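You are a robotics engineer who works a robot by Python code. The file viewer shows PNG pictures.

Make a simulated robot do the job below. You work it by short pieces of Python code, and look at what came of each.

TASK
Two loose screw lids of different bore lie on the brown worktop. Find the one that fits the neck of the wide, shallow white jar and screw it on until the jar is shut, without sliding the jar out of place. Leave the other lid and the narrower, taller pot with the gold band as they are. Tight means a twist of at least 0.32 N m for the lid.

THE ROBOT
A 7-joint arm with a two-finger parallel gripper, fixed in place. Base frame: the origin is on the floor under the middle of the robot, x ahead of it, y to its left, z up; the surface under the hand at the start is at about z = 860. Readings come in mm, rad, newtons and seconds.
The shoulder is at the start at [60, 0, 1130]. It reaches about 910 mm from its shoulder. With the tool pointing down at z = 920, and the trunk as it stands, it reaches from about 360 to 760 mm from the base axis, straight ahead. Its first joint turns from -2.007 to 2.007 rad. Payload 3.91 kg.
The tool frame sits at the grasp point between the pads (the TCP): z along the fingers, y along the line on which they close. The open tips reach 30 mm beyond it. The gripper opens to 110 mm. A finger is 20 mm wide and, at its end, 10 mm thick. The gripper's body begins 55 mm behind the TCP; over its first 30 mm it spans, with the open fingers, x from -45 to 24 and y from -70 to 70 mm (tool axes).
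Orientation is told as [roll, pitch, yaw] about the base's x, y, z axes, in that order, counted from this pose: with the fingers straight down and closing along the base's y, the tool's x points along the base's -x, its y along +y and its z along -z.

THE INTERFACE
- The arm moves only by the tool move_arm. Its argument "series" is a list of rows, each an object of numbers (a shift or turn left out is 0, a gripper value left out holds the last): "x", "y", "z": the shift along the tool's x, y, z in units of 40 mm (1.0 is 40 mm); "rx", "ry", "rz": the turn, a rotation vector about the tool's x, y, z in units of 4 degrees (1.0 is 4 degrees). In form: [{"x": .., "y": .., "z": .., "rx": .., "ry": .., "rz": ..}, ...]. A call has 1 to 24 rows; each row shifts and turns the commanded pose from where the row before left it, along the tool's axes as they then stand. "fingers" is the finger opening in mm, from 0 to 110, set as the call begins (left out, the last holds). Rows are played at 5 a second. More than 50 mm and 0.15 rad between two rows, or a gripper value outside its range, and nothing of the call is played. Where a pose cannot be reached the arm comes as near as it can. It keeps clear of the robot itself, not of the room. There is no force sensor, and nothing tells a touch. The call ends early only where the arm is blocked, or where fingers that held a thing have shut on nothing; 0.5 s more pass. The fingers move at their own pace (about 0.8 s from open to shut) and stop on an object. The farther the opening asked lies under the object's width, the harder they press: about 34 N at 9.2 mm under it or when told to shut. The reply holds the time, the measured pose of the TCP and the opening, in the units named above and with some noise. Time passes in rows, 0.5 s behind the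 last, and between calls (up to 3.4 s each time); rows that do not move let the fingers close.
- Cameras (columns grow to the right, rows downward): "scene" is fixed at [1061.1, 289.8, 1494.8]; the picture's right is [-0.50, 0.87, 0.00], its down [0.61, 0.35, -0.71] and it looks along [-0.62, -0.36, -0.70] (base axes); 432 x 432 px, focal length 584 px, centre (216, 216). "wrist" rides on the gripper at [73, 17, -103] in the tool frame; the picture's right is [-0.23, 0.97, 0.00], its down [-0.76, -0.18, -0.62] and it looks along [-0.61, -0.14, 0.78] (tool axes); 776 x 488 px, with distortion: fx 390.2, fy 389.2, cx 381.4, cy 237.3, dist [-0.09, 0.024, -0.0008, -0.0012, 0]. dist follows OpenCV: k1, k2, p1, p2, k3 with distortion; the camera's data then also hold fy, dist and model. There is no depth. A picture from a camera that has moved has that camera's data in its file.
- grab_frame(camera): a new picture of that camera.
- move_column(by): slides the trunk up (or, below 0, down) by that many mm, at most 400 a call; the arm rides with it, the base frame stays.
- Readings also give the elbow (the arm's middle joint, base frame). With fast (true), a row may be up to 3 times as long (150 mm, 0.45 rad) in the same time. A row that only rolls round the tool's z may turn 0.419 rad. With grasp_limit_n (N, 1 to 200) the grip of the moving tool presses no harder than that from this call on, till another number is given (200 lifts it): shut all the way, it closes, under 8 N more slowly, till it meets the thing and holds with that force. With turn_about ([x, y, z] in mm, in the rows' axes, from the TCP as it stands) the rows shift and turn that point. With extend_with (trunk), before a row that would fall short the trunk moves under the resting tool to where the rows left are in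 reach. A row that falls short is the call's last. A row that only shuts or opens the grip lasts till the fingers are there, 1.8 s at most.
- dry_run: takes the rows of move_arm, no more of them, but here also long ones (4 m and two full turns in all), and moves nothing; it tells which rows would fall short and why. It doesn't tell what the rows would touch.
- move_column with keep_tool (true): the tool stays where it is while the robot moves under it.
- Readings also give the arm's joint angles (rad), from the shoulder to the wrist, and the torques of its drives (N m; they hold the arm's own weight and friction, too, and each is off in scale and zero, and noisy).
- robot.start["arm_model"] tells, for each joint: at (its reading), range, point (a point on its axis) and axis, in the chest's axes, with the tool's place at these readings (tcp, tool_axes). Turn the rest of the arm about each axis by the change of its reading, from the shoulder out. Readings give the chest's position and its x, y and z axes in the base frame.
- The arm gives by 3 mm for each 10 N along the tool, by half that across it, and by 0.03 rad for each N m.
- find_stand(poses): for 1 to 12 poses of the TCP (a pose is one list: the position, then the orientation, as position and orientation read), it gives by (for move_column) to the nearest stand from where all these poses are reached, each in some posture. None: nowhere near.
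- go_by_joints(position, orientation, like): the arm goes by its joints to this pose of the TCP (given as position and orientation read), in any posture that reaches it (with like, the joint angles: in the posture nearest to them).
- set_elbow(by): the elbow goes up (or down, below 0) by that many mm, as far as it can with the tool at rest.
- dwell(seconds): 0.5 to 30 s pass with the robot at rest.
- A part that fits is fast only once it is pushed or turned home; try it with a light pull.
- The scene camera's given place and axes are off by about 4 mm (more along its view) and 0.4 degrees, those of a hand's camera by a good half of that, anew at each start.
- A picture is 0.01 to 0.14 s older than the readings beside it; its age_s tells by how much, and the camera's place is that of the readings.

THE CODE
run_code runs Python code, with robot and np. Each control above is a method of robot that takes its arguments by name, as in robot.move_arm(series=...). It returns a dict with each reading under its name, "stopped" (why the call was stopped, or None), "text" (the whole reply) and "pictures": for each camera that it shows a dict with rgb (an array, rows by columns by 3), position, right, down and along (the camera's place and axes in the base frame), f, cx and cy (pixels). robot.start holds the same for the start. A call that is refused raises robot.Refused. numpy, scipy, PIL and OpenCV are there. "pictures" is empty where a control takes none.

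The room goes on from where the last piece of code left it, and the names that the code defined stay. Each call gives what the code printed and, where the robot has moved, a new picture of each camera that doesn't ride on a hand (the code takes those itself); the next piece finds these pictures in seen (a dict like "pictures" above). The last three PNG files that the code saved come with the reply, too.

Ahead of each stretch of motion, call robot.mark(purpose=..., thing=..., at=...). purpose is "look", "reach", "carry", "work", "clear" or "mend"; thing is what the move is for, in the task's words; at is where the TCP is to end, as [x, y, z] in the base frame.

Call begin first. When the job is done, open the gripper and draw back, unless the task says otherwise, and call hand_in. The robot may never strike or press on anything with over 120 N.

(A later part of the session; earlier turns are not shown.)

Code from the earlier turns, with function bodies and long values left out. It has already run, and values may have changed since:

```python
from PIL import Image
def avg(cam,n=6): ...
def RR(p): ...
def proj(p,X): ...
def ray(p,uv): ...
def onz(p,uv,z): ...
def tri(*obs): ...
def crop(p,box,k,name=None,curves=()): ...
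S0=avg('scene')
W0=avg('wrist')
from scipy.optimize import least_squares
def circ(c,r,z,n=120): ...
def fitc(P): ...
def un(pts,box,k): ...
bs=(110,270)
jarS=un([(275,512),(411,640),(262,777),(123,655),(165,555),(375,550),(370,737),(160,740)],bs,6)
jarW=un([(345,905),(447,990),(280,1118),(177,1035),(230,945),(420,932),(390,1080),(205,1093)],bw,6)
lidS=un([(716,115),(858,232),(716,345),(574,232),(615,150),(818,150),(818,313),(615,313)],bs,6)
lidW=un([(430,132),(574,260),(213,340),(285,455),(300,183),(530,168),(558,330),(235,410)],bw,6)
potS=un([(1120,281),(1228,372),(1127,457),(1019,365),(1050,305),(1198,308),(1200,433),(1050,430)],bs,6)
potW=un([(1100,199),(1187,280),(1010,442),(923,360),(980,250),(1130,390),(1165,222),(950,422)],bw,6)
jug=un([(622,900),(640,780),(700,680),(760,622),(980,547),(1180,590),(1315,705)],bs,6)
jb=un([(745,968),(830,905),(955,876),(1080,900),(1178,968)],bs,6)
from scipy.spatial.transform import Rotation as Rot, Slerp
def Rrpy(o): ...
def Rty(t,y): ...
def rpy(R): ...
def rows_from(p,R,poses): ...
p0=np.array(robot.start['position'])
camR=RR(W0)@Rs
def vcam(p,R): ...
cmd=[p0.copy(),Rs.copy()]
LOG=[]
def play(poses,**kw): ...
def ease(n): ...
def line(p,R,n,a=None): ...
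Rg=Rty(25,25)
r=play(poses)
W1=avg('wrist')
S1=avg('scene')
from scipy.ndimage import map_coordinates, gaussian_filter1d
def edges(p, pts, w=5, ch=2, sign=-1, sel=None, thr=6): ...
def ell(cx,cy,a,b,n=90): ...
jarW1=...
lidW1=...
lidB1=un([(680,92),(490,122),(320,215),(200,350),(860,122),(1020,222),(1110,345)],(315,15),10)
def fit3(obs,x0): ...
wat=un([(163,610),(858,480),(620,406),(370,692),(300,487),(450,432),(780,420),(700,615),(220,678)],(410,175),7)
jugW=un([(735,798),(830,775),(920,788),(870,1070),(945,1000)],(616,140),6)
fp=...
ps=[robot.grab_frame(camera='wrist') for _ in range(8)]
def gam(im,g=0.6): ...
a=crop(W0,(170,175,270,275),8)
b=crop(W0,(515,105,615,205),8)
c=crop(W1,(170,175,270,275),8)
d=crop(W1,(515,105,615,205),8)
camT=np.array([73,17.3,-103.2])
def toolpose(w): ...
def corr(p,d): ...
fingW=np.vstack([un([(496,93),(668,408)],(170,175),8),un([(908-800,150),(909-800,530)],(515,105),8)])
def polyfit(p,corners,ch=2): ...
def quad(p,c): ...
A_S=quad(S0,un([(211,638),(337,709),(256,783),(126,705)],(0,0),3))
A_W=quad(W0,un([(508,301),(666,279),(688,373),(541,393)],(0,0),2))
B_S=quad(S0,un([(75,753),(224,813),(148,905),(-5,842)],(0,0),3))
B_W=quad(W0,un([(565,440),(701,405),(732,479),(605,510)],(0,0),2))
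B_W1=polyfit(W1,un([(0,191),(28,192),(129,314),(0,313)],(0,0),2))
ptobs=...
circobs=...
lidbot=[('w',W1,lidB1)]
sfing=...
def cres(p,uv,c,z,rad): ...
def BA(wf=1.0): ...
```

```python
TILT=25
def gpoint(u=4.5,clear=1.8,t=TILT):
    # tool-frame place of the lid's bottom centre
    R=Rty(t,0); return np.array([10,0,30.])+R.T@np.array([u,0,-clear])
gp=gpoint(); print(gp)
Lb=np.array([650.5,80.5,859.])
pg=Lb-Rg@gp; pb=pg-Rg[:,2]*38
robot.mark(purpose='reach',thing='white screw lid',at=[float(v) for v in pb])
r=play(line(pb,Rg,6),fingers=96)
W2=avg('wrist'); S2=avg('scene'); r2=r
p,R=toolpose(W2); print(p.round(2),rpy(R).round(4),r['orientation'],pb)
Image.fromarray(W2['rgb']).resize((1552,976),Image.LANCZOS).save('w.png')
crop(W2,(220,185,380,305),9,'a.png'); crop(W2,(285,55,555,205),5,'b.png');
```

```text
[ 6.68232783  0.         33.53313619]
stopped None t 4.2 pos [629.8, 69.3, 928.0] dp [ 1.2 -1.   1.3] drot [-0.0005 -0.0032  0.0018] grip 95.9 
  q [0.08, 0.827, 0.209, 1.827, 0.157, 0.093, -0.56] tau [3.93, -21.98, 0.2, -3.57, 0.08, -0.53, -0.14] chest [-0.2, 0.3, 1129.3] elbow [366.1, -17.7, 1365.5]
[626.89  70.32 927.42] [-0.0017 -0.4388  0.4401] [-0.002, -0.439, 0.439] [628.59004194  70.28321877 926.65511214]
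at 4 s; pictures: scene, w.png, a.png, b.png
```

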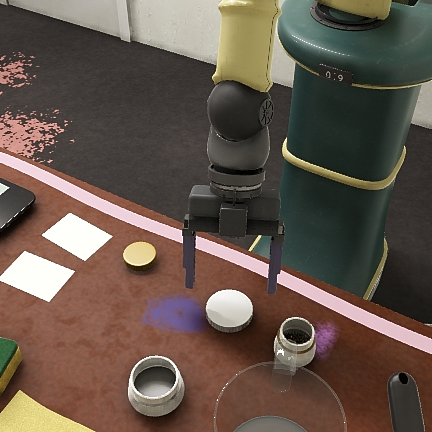

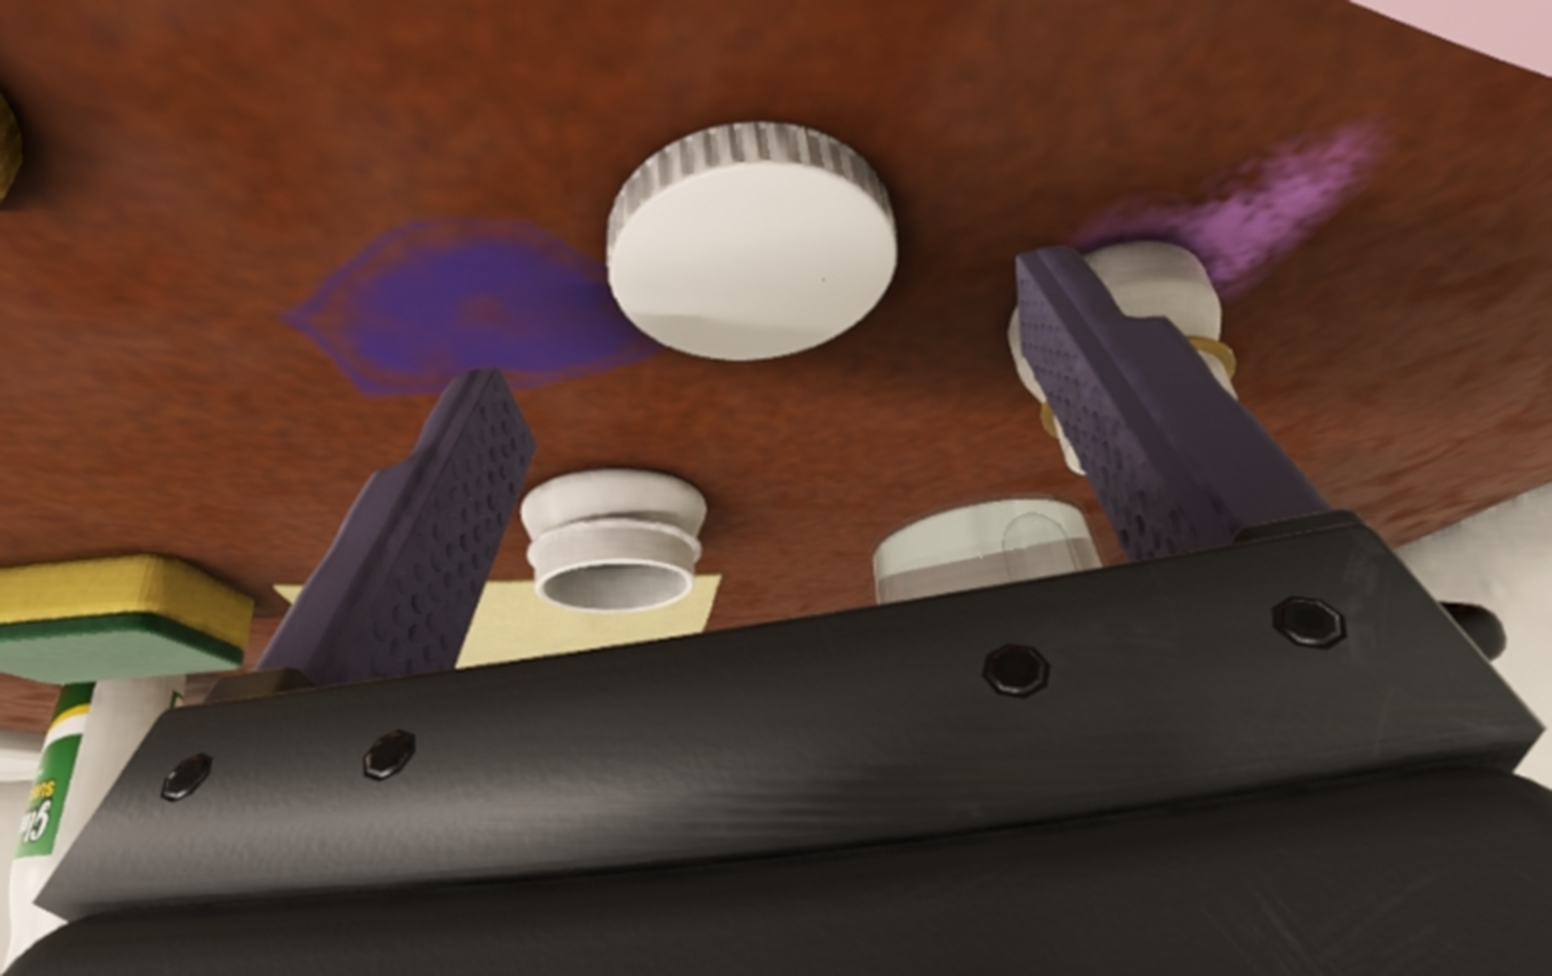

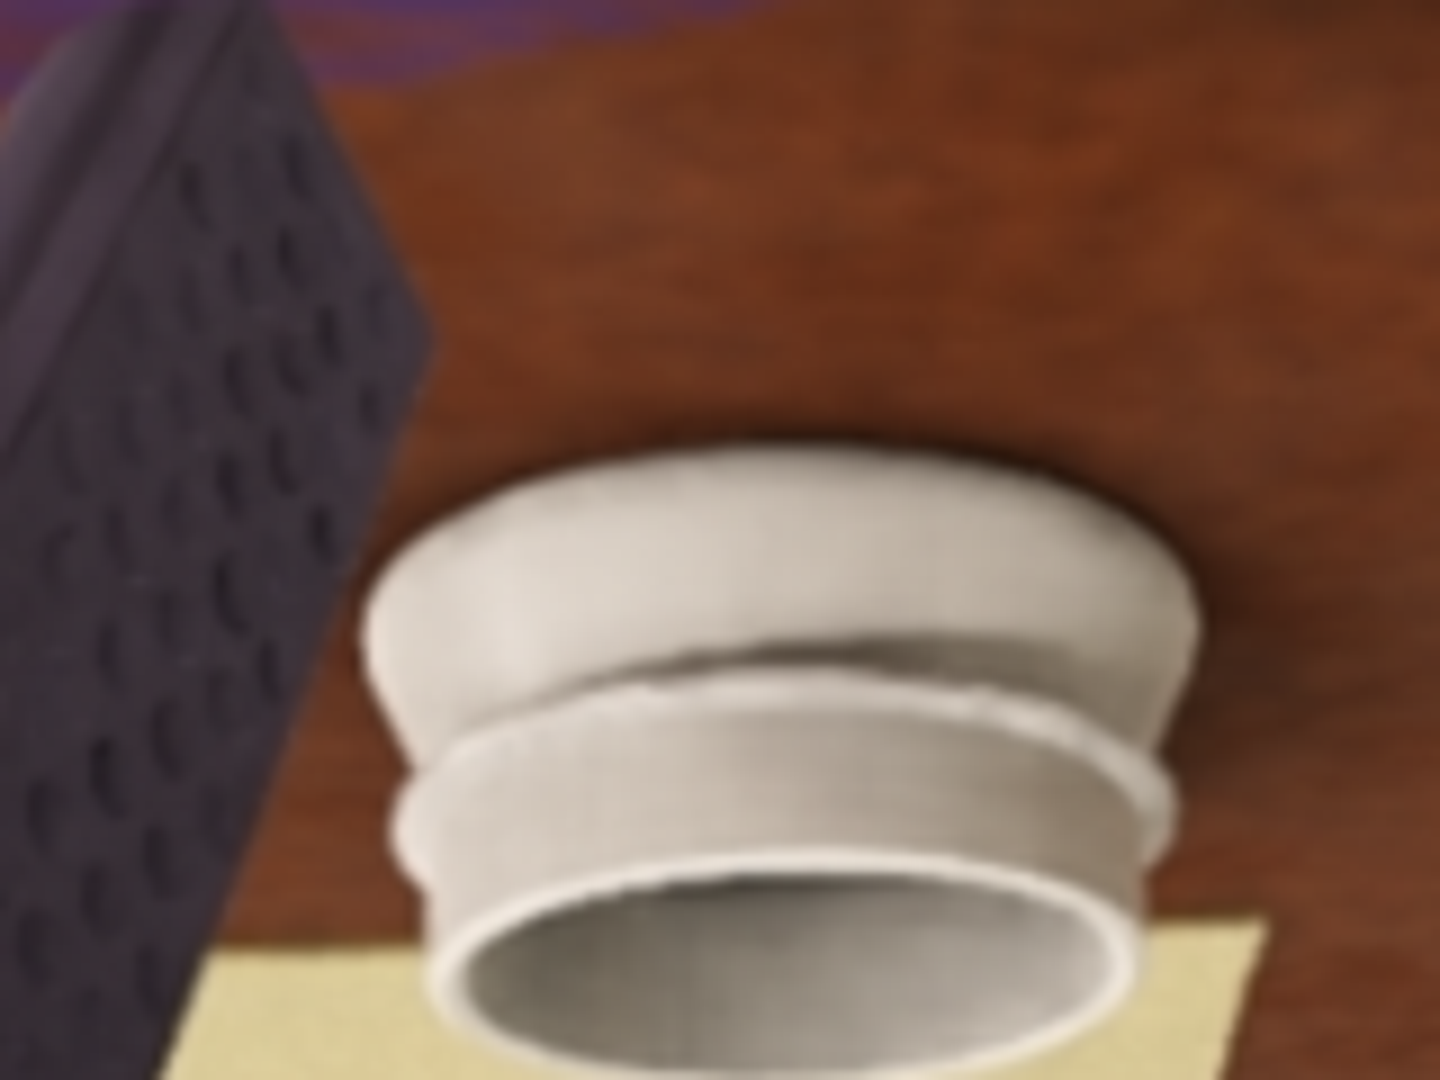

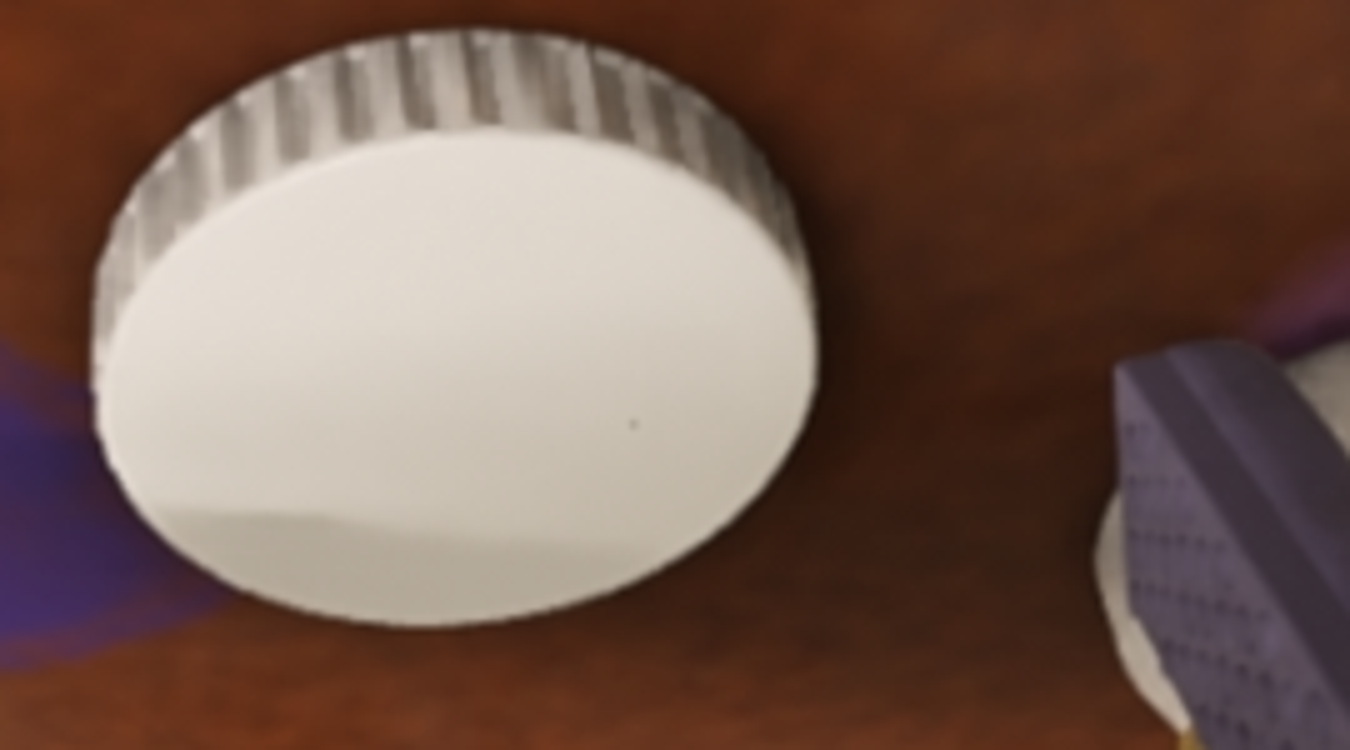

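```python
camT=np.array([73.4,17.45,-103.45])
lidW2=un([(98,405),(818,360),(480,127),(430,628),(150,262),(290,167),(660,160),(770,245),(145,520),(270,600),(640,572),(770,470)],(285,55),5)
lidB2=un([(465,27),(300,62),(190,135),(115,225),(610,50),(720,115),(785,200)],(285,55),5)
jarW2=un([(426,975),(1142,955),(810,845),(785,1087),(510,900),(650,860),(980,862),(1090,900),(490,1040),(1080,1025),(620,1075),(950,1068)],(220,185),9)
circobs['jar'].append(('w',W2,jarW2)); circobs['lid'].append(('w',W2,lidW2)); lidbot.append(('w',W2,lidB2))
ptobs[8].append(('w',W2,un([(1271,917)],(220,185),9)[0])); ptobs[9].append(('w',W2,un([(272,585)],(0,0),2)[0]))
fingobs=[(55,fingW),(48,np.vstack([un([(497,367)],(0,0),2),un([(437,340)],(220,185),9),un([(1113,365)],(285,55),5)]))]
Wl=[W0,W1,W2]
def BA(wf=1.0,pn=.5,an=.0015):
    n=len(ptobs)
    x0=np.r_[np.zeros(12),860,10,30,793,58,896,28,649,79,873,31.5,658,178,907,21.5,np.concatenate([onz(o[0][1],o[0][2],860)[0,:2] for o in ptobs]),np.zeros(6*len(Wl)),0]
    def cam(x,t,p):
        if t=='s': return corr(p,x[6:12])
        i=[id(w) for w in Wl].index(id(p)); return corr(corr(p,x[27+2*n+6*i:33+2*n+6*i]),x[:6])
    def f(x):
        o=[x[:3]/[2,2,6],x[3:6]/.004,x[6:9]/[4,4,12],x[9:12]/.007,[(x[12]-860)/4,(x[13]-10)/.7,(x[14]-30)/.5,x[-1]/.5],(x[27+2*n:-1].reshape(-1,6)/[pn,pn,pn,an,an,an]).ravel()]
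        for i,k in enumerate(('jar','lid','pot')):
            c=x[15+4*i:19+4*i]
            for t,p,uv in circobs[k]: o.append((cres(cam(x,t,p),uv,c[:2],c[2],c[3])+x[-1])/.5)
        for t,p,uv in lidbot: o.append((cres(cam(x,t,p),uv,x[19:21],x[12],x[22])+x[-1])/.5)
        for i,ob in enumerate(ptobs):
            for t,p,uv in ob: o.append((proj(cam(x,t,p),np.r_[x[27+2*i:29+2*i],x[12]+(.4 if i<8 else 1.5)])[0]-uv)/(.4 if i<8 else .8))
        p,R=toolpose(W0)
        for h,uv in fingobs:
            P=np.array([[1,-1],[-1,-1],[1,1],[-1,1]])*[x[13],h]
            o.append(wf*(proj(corr(W0,x[:6]),p+np.c_[P,np.full(4,x[14])]@R.T)[:len(uv)]-uv).ravel()/.6)
        for s_,w_,sg,uv in sfing[:3]:
            p,R=toolpose(w_); o.append((proj(corr(s_,x[6:12]),p+R@np.array([sg[0]*x[13],sg[1]*55,x[14]]))[0]-uv)/1.2)
        return np.concatenate(o)
    s=least_squares(f,x0,x_scale='jac'); x=s.x; sd=np.sqrt(np.diag(np.linalg.inv(s.jac.T@s.jac)))
    print('rms',np.sqrt(np.mean(s.fun**2)).round(2),'w',x[:6].round(4),'s',x[6:12].round(4),'bias',x[-1].round(2),'\n table,fw,ft',x[12:15].round(2),sd[12:15].round(2),'\n jar',x[15:19].round(2),sd[15:19].round(2),'lid',x[19:23].round(2),sd[19:23].round(2),'pot',x[23:27].round(2),'\n',x[27+2*n:-1].reshape(-1,6).round(4))
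    return x,cam
X,camf=BA()
c2=camf(X,'w',W2)
ring=un([(390,830),(1178,808),(790,665),(560,700),(1020,695),(440,755),(1130,745)],(220,185),9)
base=un([(362,640),(1200,625),(800,437),(560,468),(1020,465),(430,538),(1140,530)],(220,185),9)
for z in (874,876,878,880): print('ring',z,fitc(onz(c2,ring,z)))
for z in (857,859,861,863): print('base',z,fitc(onz(c2,base,z)))
print('handle low',tri((camf(X,'w',W1),un([(560,115)],(410,175),7)[0]),(c2,un([(1030,513)],(0,0),2)[0]),(camf(X,'s',S0),un([(1025,740)],bs,6)[0])))
for w,l in zip(Wl,[(p0,0,robot.start)]+LOG): print(toolpose(w)[0].round(1),l[0].round(1),l[2]['position'])
```

```text
rms 0.68 w [ 1.2842 -2.0753  6.6866 -0.0008 -0.0011 -0.0003] s [  2.8184  -0.8666 -14.5563  -0.0038   0.0058   0.0013] bias 0.37 
 table,fw,ft [858.93   9.53  29.8 ] [1.04 0.1  0.48] 
 jar [794.66  59.63 890.7   27.98] [1.2  0.63 0.9  0.29] lid [650.38  80.49 869.97  31.09] [0.78 0.53 0.99 0.24] pot [660.17 180.44 901.19  21.06] 
 [[ 0.1127  0.0079 -0.2391  0.      0.0006 -0.0005]
 [ 0.0491 -0.0102  0.1726  0.0005 -0.0018  0.0015]
 [-0.1158  0.1321 -0.5308 -0.0008  0.0009 -0.0012]]
ring 874 (array([803.9,  60.1]), np.float64(64.9), np.float64(0.43))
ring 876 (array([798.9,  59.8]), np.float64(63.7), np.float64(0.43))
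ring 878 (array([793.9,  59.5]), np.float64(62.5), np.float64(0.42))
ring 880 (array([788.9,  59.2]), np.float64(61.4), np.float64(0.41))
base 857 (array([801.4,  60.2]), np.float64(70.3), np.float64(0.66))
base 859 (array([797.1,  59.9]), np.float64(69.2), np.float64(0.65))
base 861 (array([792.7,  59.6]), np.float64(68.1), np.float64(0.64))
base 863 (array([788.4,  59.4]), np.float64(67.0), np.float64(0.63))
handle low (array([737.73657194, 196.20820058, 886.35135072]), [array([ 0.2, -0. ]), array([-0.2, -0. ]), array([-0., -0.])])
[ 523.7  -68.1 1156.1] [ 523.   -69.3 1155.7] [523.0, -69.3, 1155.7]
[ 592.6   53.  1006.3] [ 592.9   52.4 1007. ] [594.0, 52.5, 1005.5]
[627.4  70.4 927.4] [628.6  70.3 926.7] [629.8, 69.3, 928.0]
at 4 s; pictures: none, as the robot has not moved
```

```python
DW=X[:6].copy(); DS=X[6:12].copy()
robot.mark(purpose='reach',thing='white screw lid',at=[float(v) for v in pg])
r=play(line(pg,Rg,4),fingers=76)
W3=avg('wrist'); S3=avg('scene'); print(toolpose(W3)[0],pg)
c=corr(W3,DW)
crop(W3,(210,100,570,350),4,'a.png',[(proj(c,circ((650.4,80.5),31.1,870)),(0,255,0)),(proj(c,circ((650.4,80.5),31.1,859)),(0,255,255))])
crop(S3,(180,260,290,350),10,'b.png');
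```

```text
stopped None t 5.3 pos [644.9, 77.7, 892.9] dp [1.8 0.6 0.7] drot [-0.0005 -0.0032  0.0018] grip 75.8 
  q [0.054, 0.923, 0.195, 1.747, 0.154, 0.075, -0.555] tau [3.58, -23.42, 0.04, -3.57, 0.11, -0.5, -0.12] chest [-0.1, 0.3, 1129.3] elbow [390.5, -10.6, 1335.2]
[645.03674225  79.41433083 892.63476372] [643.14488636  77.07025418 892.21541623]
at 5 s; pictures: scene, a.png, b.png
```

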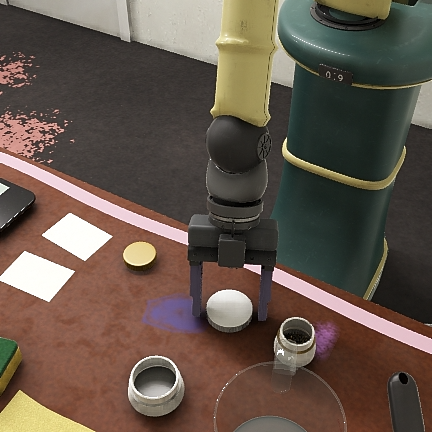

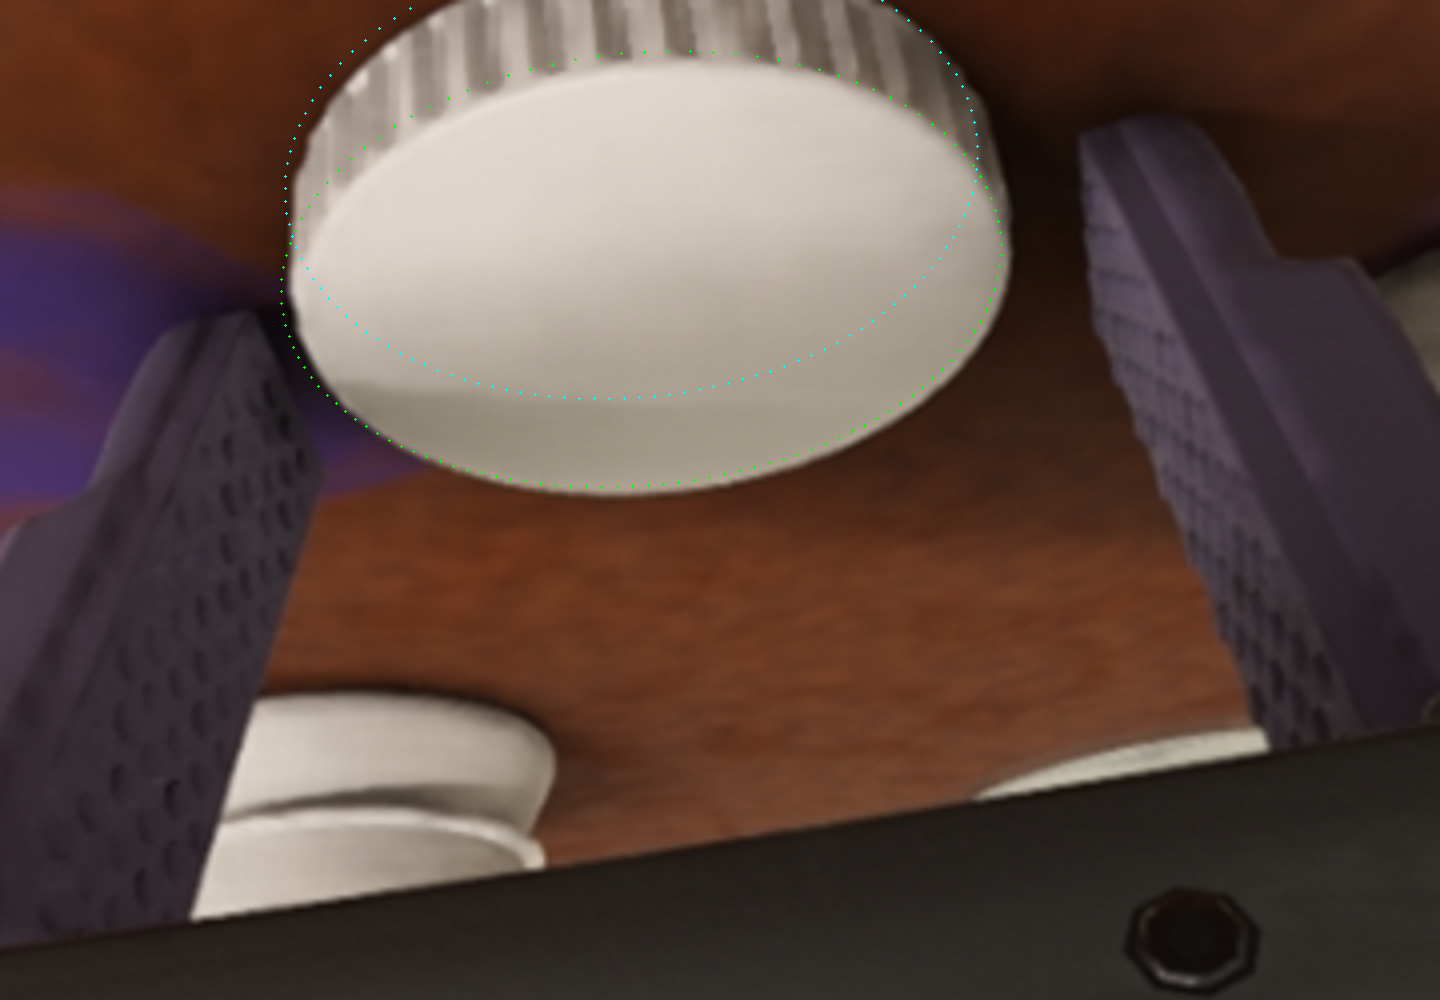

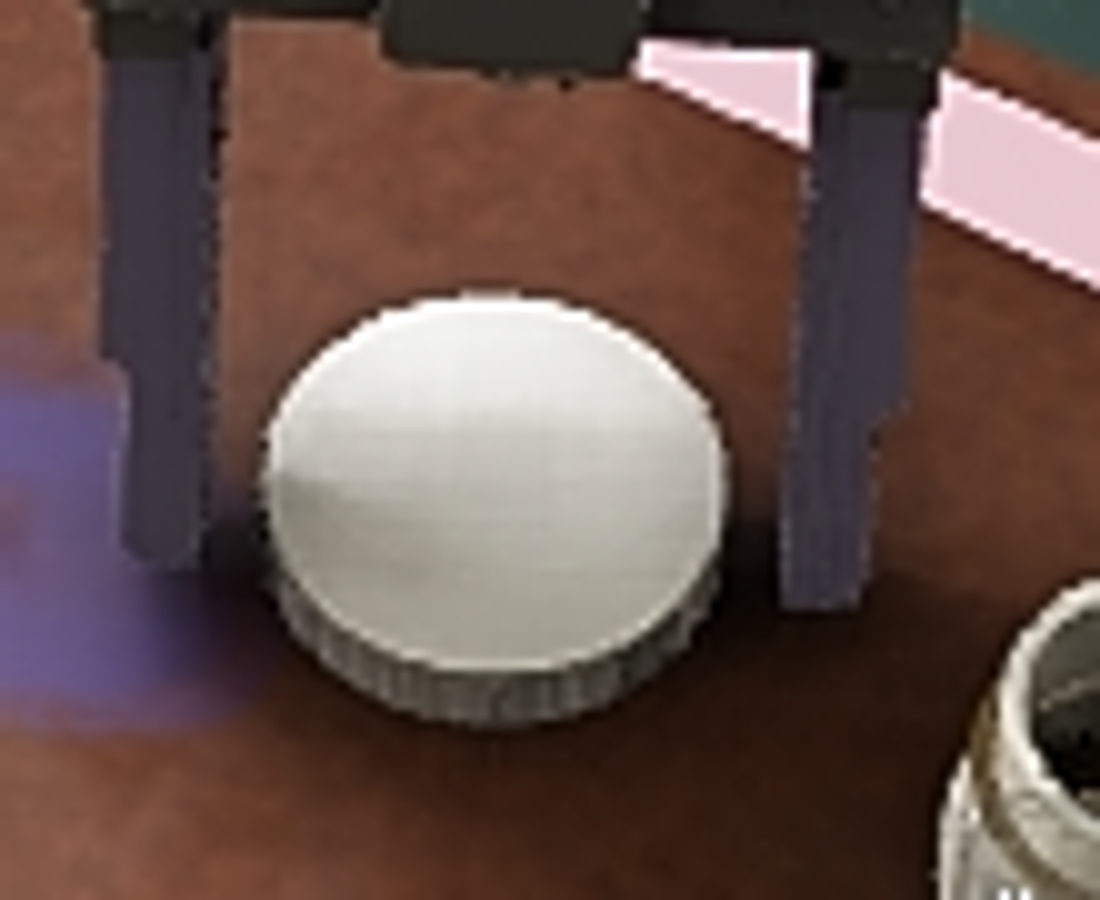

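```python
def wc(w,p=None,R=None):
    c=vcam(cmd[0] if p is None else p, cmd[1] if R is None else R); c['rgb']=w['rgb']; return corr(c,DW)
def fitlid(c,x0,rad=31.1,h=11.0,show=None,box=(210,70,570,320),bottom=True,free_tilt=False):
    x=np.array(x0,float)
    for w in (8,4,3):
        top=edges(c,proj(c,circ(x[:2],rad,x[2],160)),w,sel=lambda a,n:n[1]>0.25)
        bot=edges(c,proj(c,circ(x[:2],rad,x[2]-h,160)),w,sel=lambda a,n:n[1]<-0.4) if bottom else None
        def f(v):
            o=[cres(c,top,v[:2],v[2],rad)+.3]
            if bottom: o.append(cres(c,bot,v[:2],v[2]-h,rad)+.3)
            return np.concatenate(o)
        s=least_squares(f,x,loss='soft_l1',f_scale=.4); x=s.x
    if show: crop(c,box,4,show,[(proj(c,circ(x[:2],rad,x[2])),(0,255,0)),(proj(c,circ(x[:2],rad,x[2]-h)),(0,255,255)),(top,(255,0,0))])
    return x.round(2),np.median(np.abs(s.fun)).round(2)
print('before',fitlid(wc(W3),(650.4,80.5,870)))
robot.mark(purpose='reach',thing='white screw lid',at=[float(v) for v in pg])
r=play([(pg,Rg)],fingers=0)
W4=avg('wrist')
print('after',fitlid(wc(W4),(650.4,80.5,870),show='a.png'))
```

```text
before (array([649.57,  79.52, 869.44]), np.float64(0.1))
stopped None t 6.4 pos [644.6, 77.5, 892.7] dp [1.5 0.4 0.5] drot [-0.0005 -0.0032  0.0018] grip 61.7 
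  q [0.054, 0.923, 0.195, 1.747, 0.152, 0.075, -0.555] tau [3.78, -23.76, 0.12, -3.53, 0.11, -0.45, -0.16] chest [-0.2, 0.3, 1129.3] elbow [388.2, -8.8, 1335.3]
after (array([650.01,  80.15, 870.06]), np.float64(0.19))
at 6 s; pictures: scene, a.png
```

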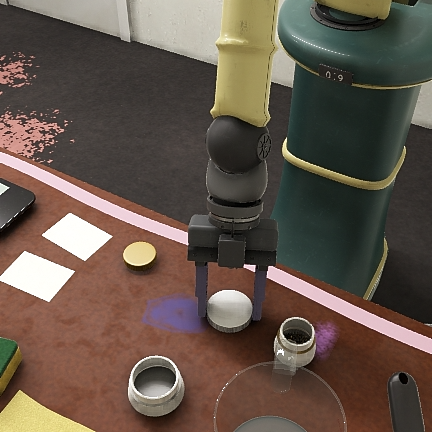

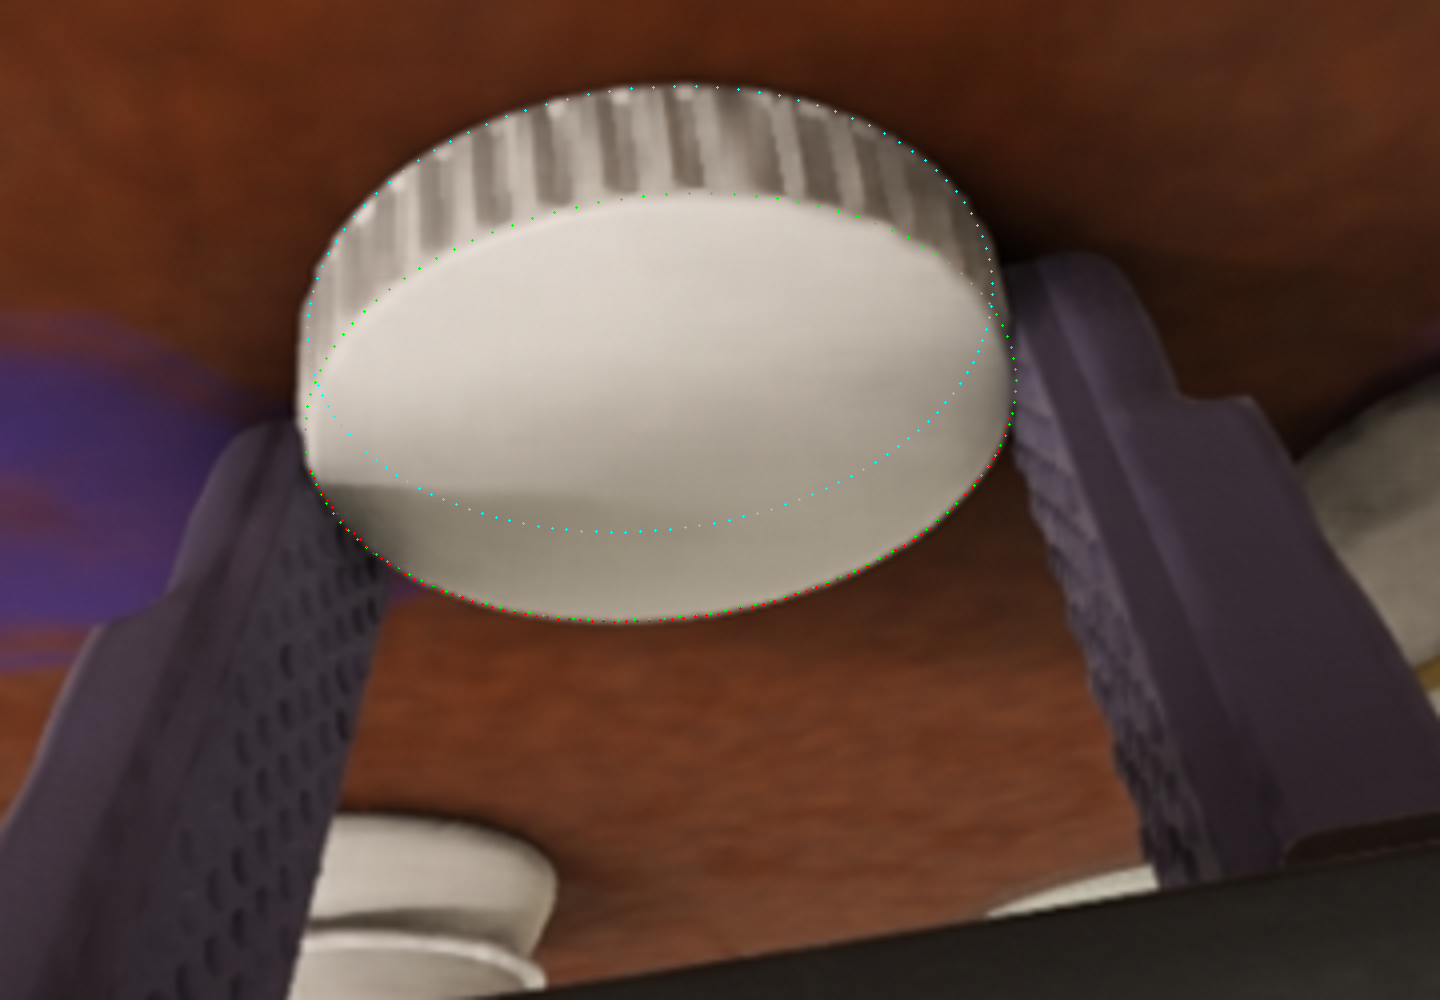

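```python
gl=Rg.T@(np.array([650.0,80.15,859.06])-pg); print(gl)
def pose(c,yaw,g=None,t=TILT):
    R=Rty(t,yaw); return (np.array(c,float)-R@(gl if g is None else g),R)
Jc=np.array([794.3,59.3]); Y0=56
P=[np.array([650.0,80.15,859.06]),np.array([652,80,925.]),np.array([760,64,925.]),np.r_[Jc,902.]]
poses=[]
for s in ease(11):
    c=(1-s)**3*P[0]+3*s*(1-s)**2*P[1]+3*s*s*(1-s)*P[2]+s**3*P[3]; poses.append(pose(c,25+(Y0-25)*s))
print(robot.dry_run(series=rows_from(cmd[0],cmd[1],poses))['text'])
robot.mark(purpose='carry',thing='white screw lid',at=[float(v) for v in poses[-1][0]])
r=play(poses)
W5=avg('wrist'); S5=avg('scene'); c=wc(W5); c5=c; print(toolpose(W5)[0]-cmd[0])
crop(c,(230,20,530,260),5,'a.png',[(proj(c,circ(Jc,28,890.7)),(0,255,0)),(proj(c,circ(Jc,31.3,877.7)),(0,255,255)),(proj(c,circ(Jc,34.4,860)),(255,255,0)),(proj(c,circ(Jc,31.1,902)),(255,0,0)),(proj(c,circ(Jc,31.1,913)),(255,0,0))])
crop(S5,(90,290,230,432),8,'b.png');
```

```text
[ 7.20172541 -0.10589859 33.22473445]
every row is in reach
stopped None t 8.9 pos [791.2, 53.0, 933.2] dp [ 1.2 -0.1 -2. ] drot [-0.0016 -0.     -0.0028] grip 61.7 
  q [0.159, 1.292, 0.431, 0.719, -0.047, 0.929, -1.03] tau [3.74, -29.46, 0.99, -5.38, 0.3, -0.32, -0.11] chest [0.0, 0.5, 1129.3] elbow [441.7, -42.9, 1204.4]
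[ 0.54855851  0.58059808 -0.79846705]
at 9 s; pictures: scene, a.png, b.png
```

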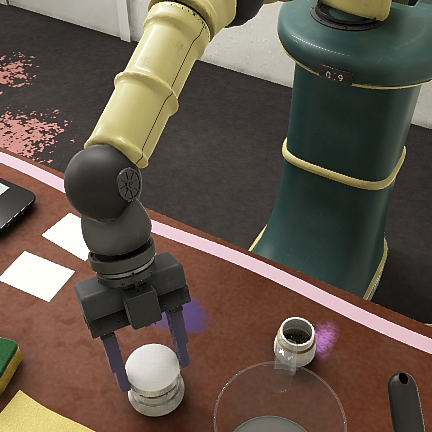

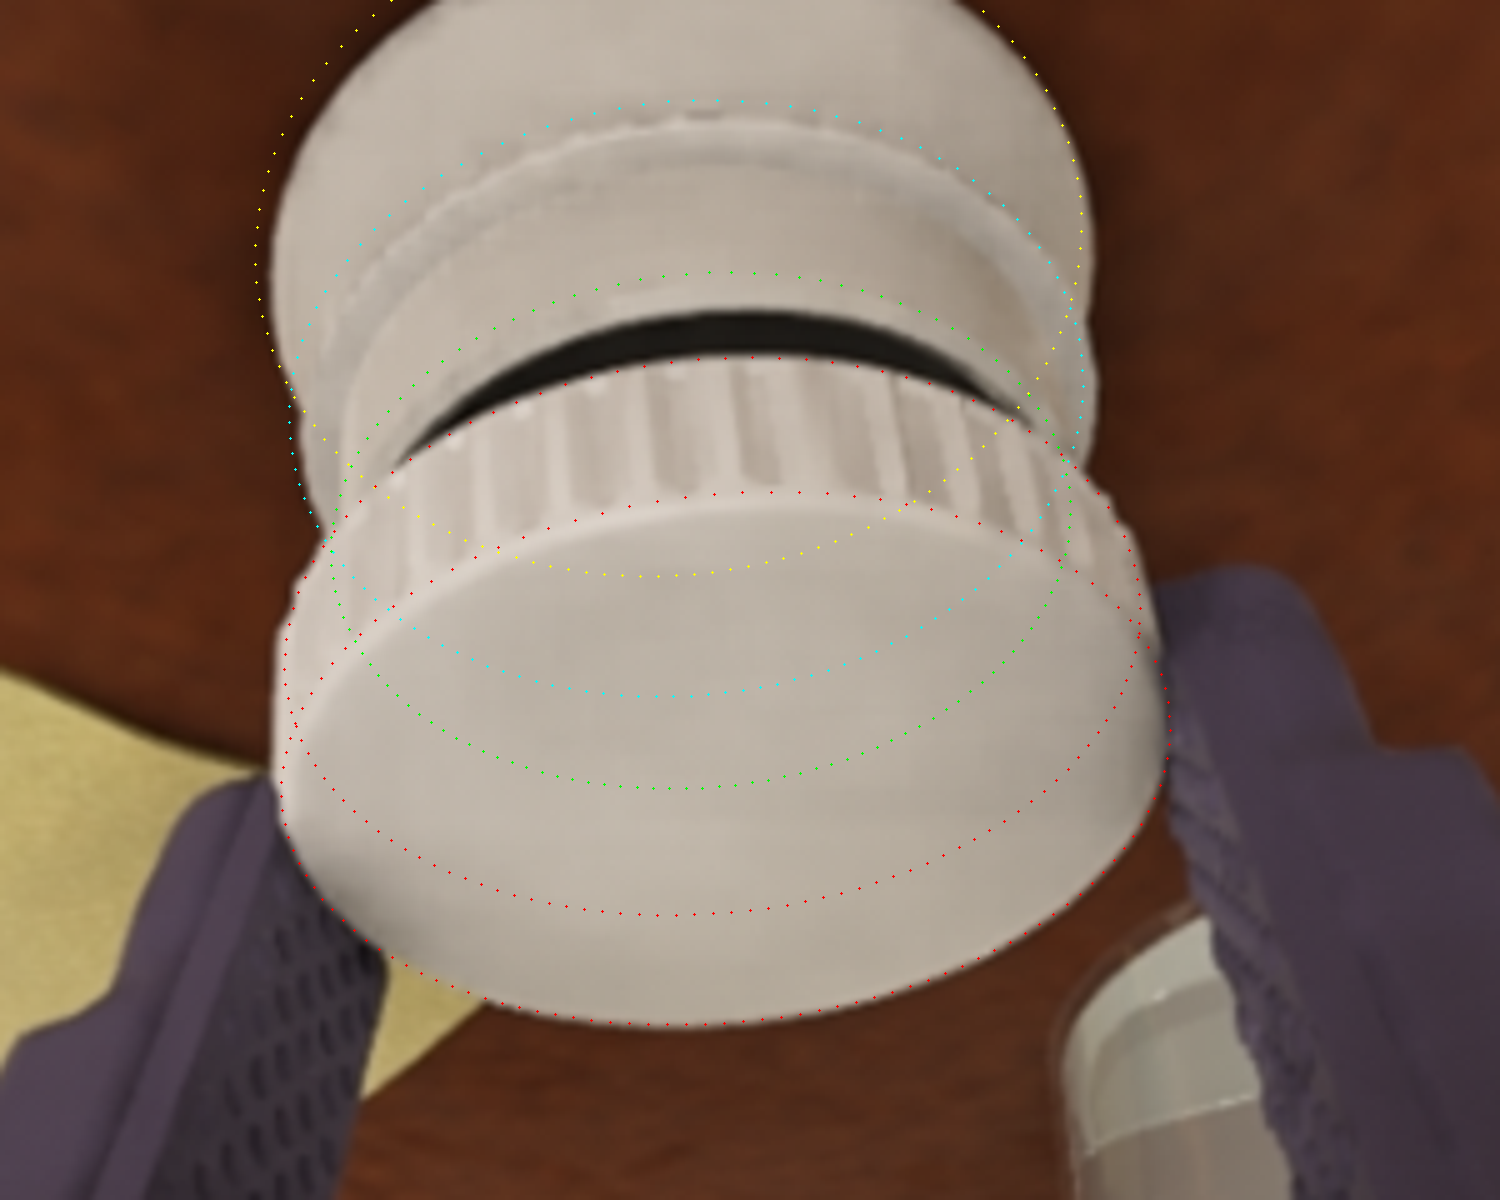

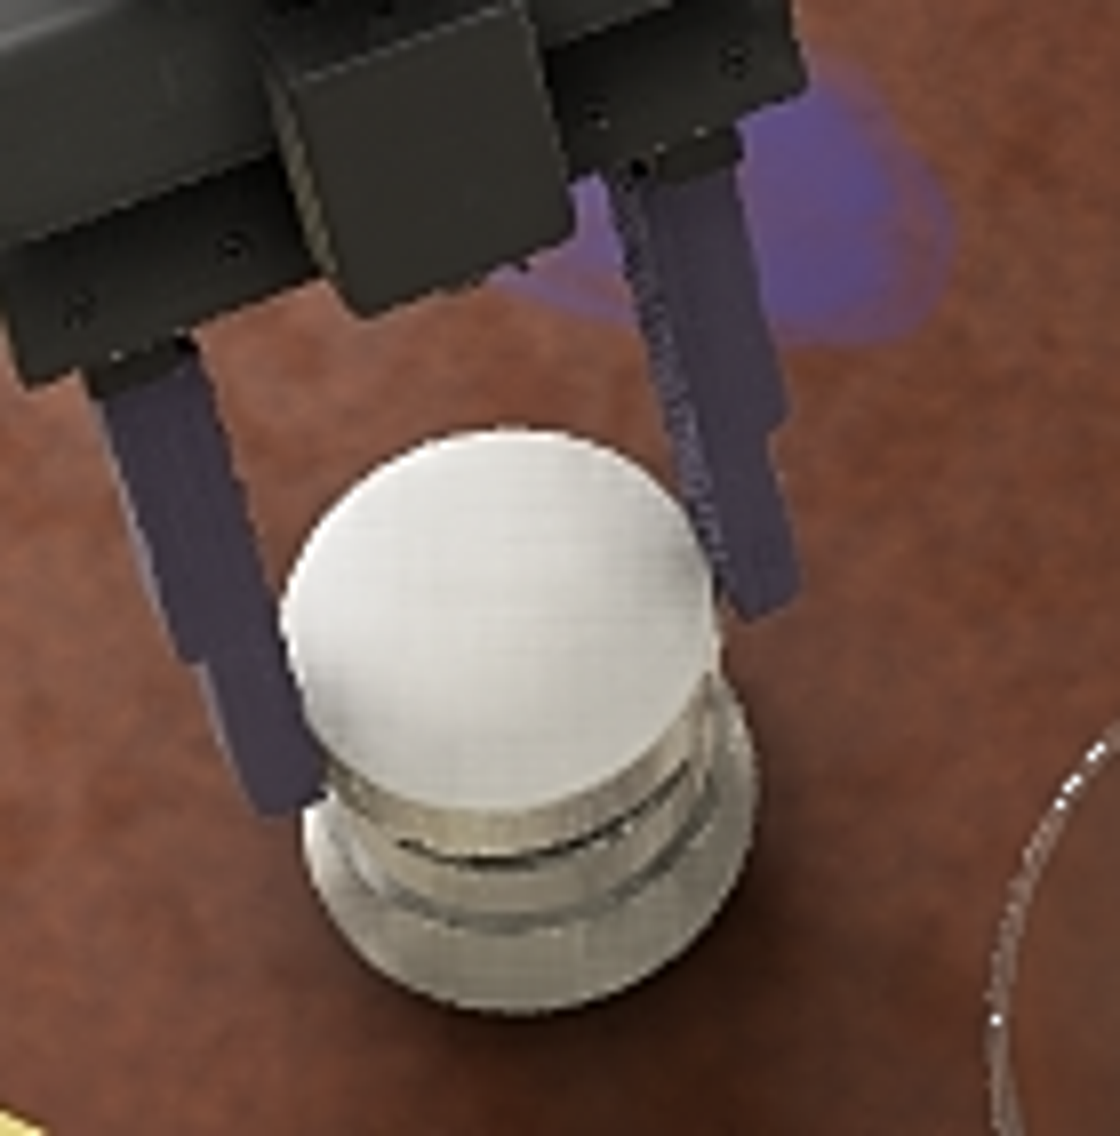

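```python
ring5=un([(300,425),(1098,385),(715,117),(560,148),(430,222),(340,315),(870,140),(1000,205),(320,505),(1088,455)],(230,20),5)
base5=edges(c5,proj(c5,circ(Jc+[-.5,1],34.4,861,160)),5,sel=lambda a,n:n[1]<-0.0 and a[1]>4)
in5=edges(c5,proj(c5,circ(Jc+[-.5,1],25.7,892,160)),4,sign=1,sel=lambda a,n:n[1]<-0.85)
c0=camf(X,'w',W0); c1=camf(X,'w',W1)
in2=edges(c2,proj(c2,circ(X[15:17],25.7,890.7,80)),2.5,sign=1); in1=edges(c1,proj(c1,circ(X[15:17],25.7,890.7,80)),2.5,sign=1)
print('inner',fitc(onz(c2,in2,890.7)),fitc(onz(c1,in1,890.7)))
b1=edges(c1,proj(c1,circ(X[15:17],34.4,860,80)),3,sel=lambda a,n:n[1]<0); b2=edges(c2,proj(c2,circ(X[15:17],34.4,860,80)),3,sel=lambda a,n:n[1]<0)
print('base',fitc(onz(c2,b2,860)),fitc(onz(c1,b1,860)))
sc=corr(S5,DS); sc0=corr(S0,DS)
jr=edges(sc0,proj(sc0,circ(X[15:17],28,890.7,80)),2.5,sel=lambda a,n:n[1]<-0.3); 
lt=un([(283,620),(717,615),(505,426),(500,810),(345,485),(650,478),(345,755),(655,752)],(90,290),8)
print('scene jar',fitc(onz(sc0,jarS,890.7)),fitc(onz(sc0,jr,890.7)))
for dz in (0,1,2,3):
    print(dz,'ring',fitc(onz(c5,ring5,877.7+dz)),'base',fitc(onz(c5,base5,860+dz)),'in',fitc(onz(c5,in5,890.7+dz)),'\n   scene lid',fitc(onz(sc,lt,913-dz)))
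```

```text
inner (array([795.4,  59.6]), np.float64(50.2), np.float64(0.42)) (array([794.1,  59.5]), np.float64(50.4), np.float64(0.23))
base (array([796.3,  59.7]), np.float64(68.9), np.float64(0.2)) (array([795.4,  59.7]), np.float64(68.4), np.float64(0.13))
scene jar (array([794.6,  59.5]), np.float64(57.3), np.float64(0.44)) (array([794.7,  59.3]), np.float64(57.3), np.float64(0.19))
0 ring (array([794.8,  61.5]), np.float64(63.1), np.float64(0.23)) base (array([794.9,  61.2]), np.float64(68.9), np.float64(0.04)) in (array([795.5,  61.9]), np.float64(55.1), np.float64(0.04)) 
   scene lid (array([794.8,  58.6]), np.float64(62.2), np.float64(0.72))
1 ring (array([794.1,  60.7]), np.float64(62.6), np.float64(0.22)) base (array([794.3,  60.6]), np.float64(68.4), np.float64(0.04)) in (array([794.7,  61.1]), np.float64(54.6), np.float64(0.04)) 
   scene lid (array([794.3,  58.2]), np.float64(62.3), np.float64(0.72))
2 ring (array([793.4,  60. ]), np.float64(62.0), np.float64(0.22)) base (array([793.7,  60. ]), np.float64(67.8), np.float64(0.04)) in (array([793.9,  60.2]), np.float64(54.1), np.float64(0.04)) 
   scene lid (array([793.9,  57.8]), np.float64(62.4), np.float64(0.73))
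3 ring (array([792.8,  59.2]), np.float64(61.5), np.float64(0.22)) base (array([793.1,  59.3]), np.float64(67.3), np.float64(0.04)) in (array([793.1,  59.4]), np.float64(53.5), np.float64(0.04)) 
   scene lid (array([793.4,  57.4]), np.float64(62.6), np.float64(0.73))
at 9 s; pictures: none, as the robot has not moved
```

```python
Jc=np.array([794.4,60.6])
poses=[pose(np.r_[Jc-[0,.3],898],Y0),pose(np.r_[Jc,893],Y0),pose(np.r_[Jc,889],Y0),pose(np.r_[Jc,886],Y0),pose(np.r_[Jc,884],Y0)]
robot.mark(purpose='carry',thing='white screw lid',at=[float(v) for v in poses[-1][0]])
r=play(poses)
def fitjar(c,x0,rad=34.25):
    x=np.array(x0,float)
    for w in (10,5,3):
        e=edges(c,proj(c,circ(x[:2],rad,x[2],200)),w,sel=lambda a,n:n[1]<-0.1 and a[1]>4)
        s=least_squares(lambda v:cres(c,e,v[:2],v[2],rad),x,loss='soft_l1',f_scale=.4); x=s.x
    return x.round(2),np.median(np.abs(s.fun)).round(2)
SH=[]
def look(zl,zj=861):
    w=avg('wrist'); s=avg('scene'); c=wc(w); j=fitjar(c,np.r_[Jc,zj]); l=fitlid(c,np.r_[Jc,zl+11],bottom=False)
    print('jar base',j,'lid top',l,'cam dp',(toolpose(w)[0]-cmd[0]).round(1)); SH.append((w,s,c,j,l))
    crop(c,(230,10,530,250),5,'a.png',[(proj(c,circ(j[0],34.25,j[0][2])),(255,255,0)),(proj(c,circ(Jc,31.1,zl)),(255,0,0)),(proj(c,circ(Jc,31.1,zl+11)),(255,0,0))])
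    crop(s,(90,290,230,432),8,'b.png')
look(884)
```

```text
stopped None t 10.3 pos [790.1, 54.0, 918.6] dp [-0.  -0.4  1.4] drot [ 0.0022 -0.0069 -0.0055] grip 61.7 
  q [0.157, 1.316, 0.433, 0.717, -0.047, 0.904, -1.038] tau [4.2, -24.86, 0.35, -4.28, -0.02, -0.32, -0.16] chest [-0.5, 0.4, 1129.2] elbow [440.8, -42.5, 1194.0]
jar base (array([794.56,  60.66, 859.02]), np.float64(0.09)) lid top (array([794.08,  60.15, 894.78]), np.float64(0.19)) cam dp [0.5 1.1 1.8]
at 10 s; pictures: scene, a.png, b.png
```

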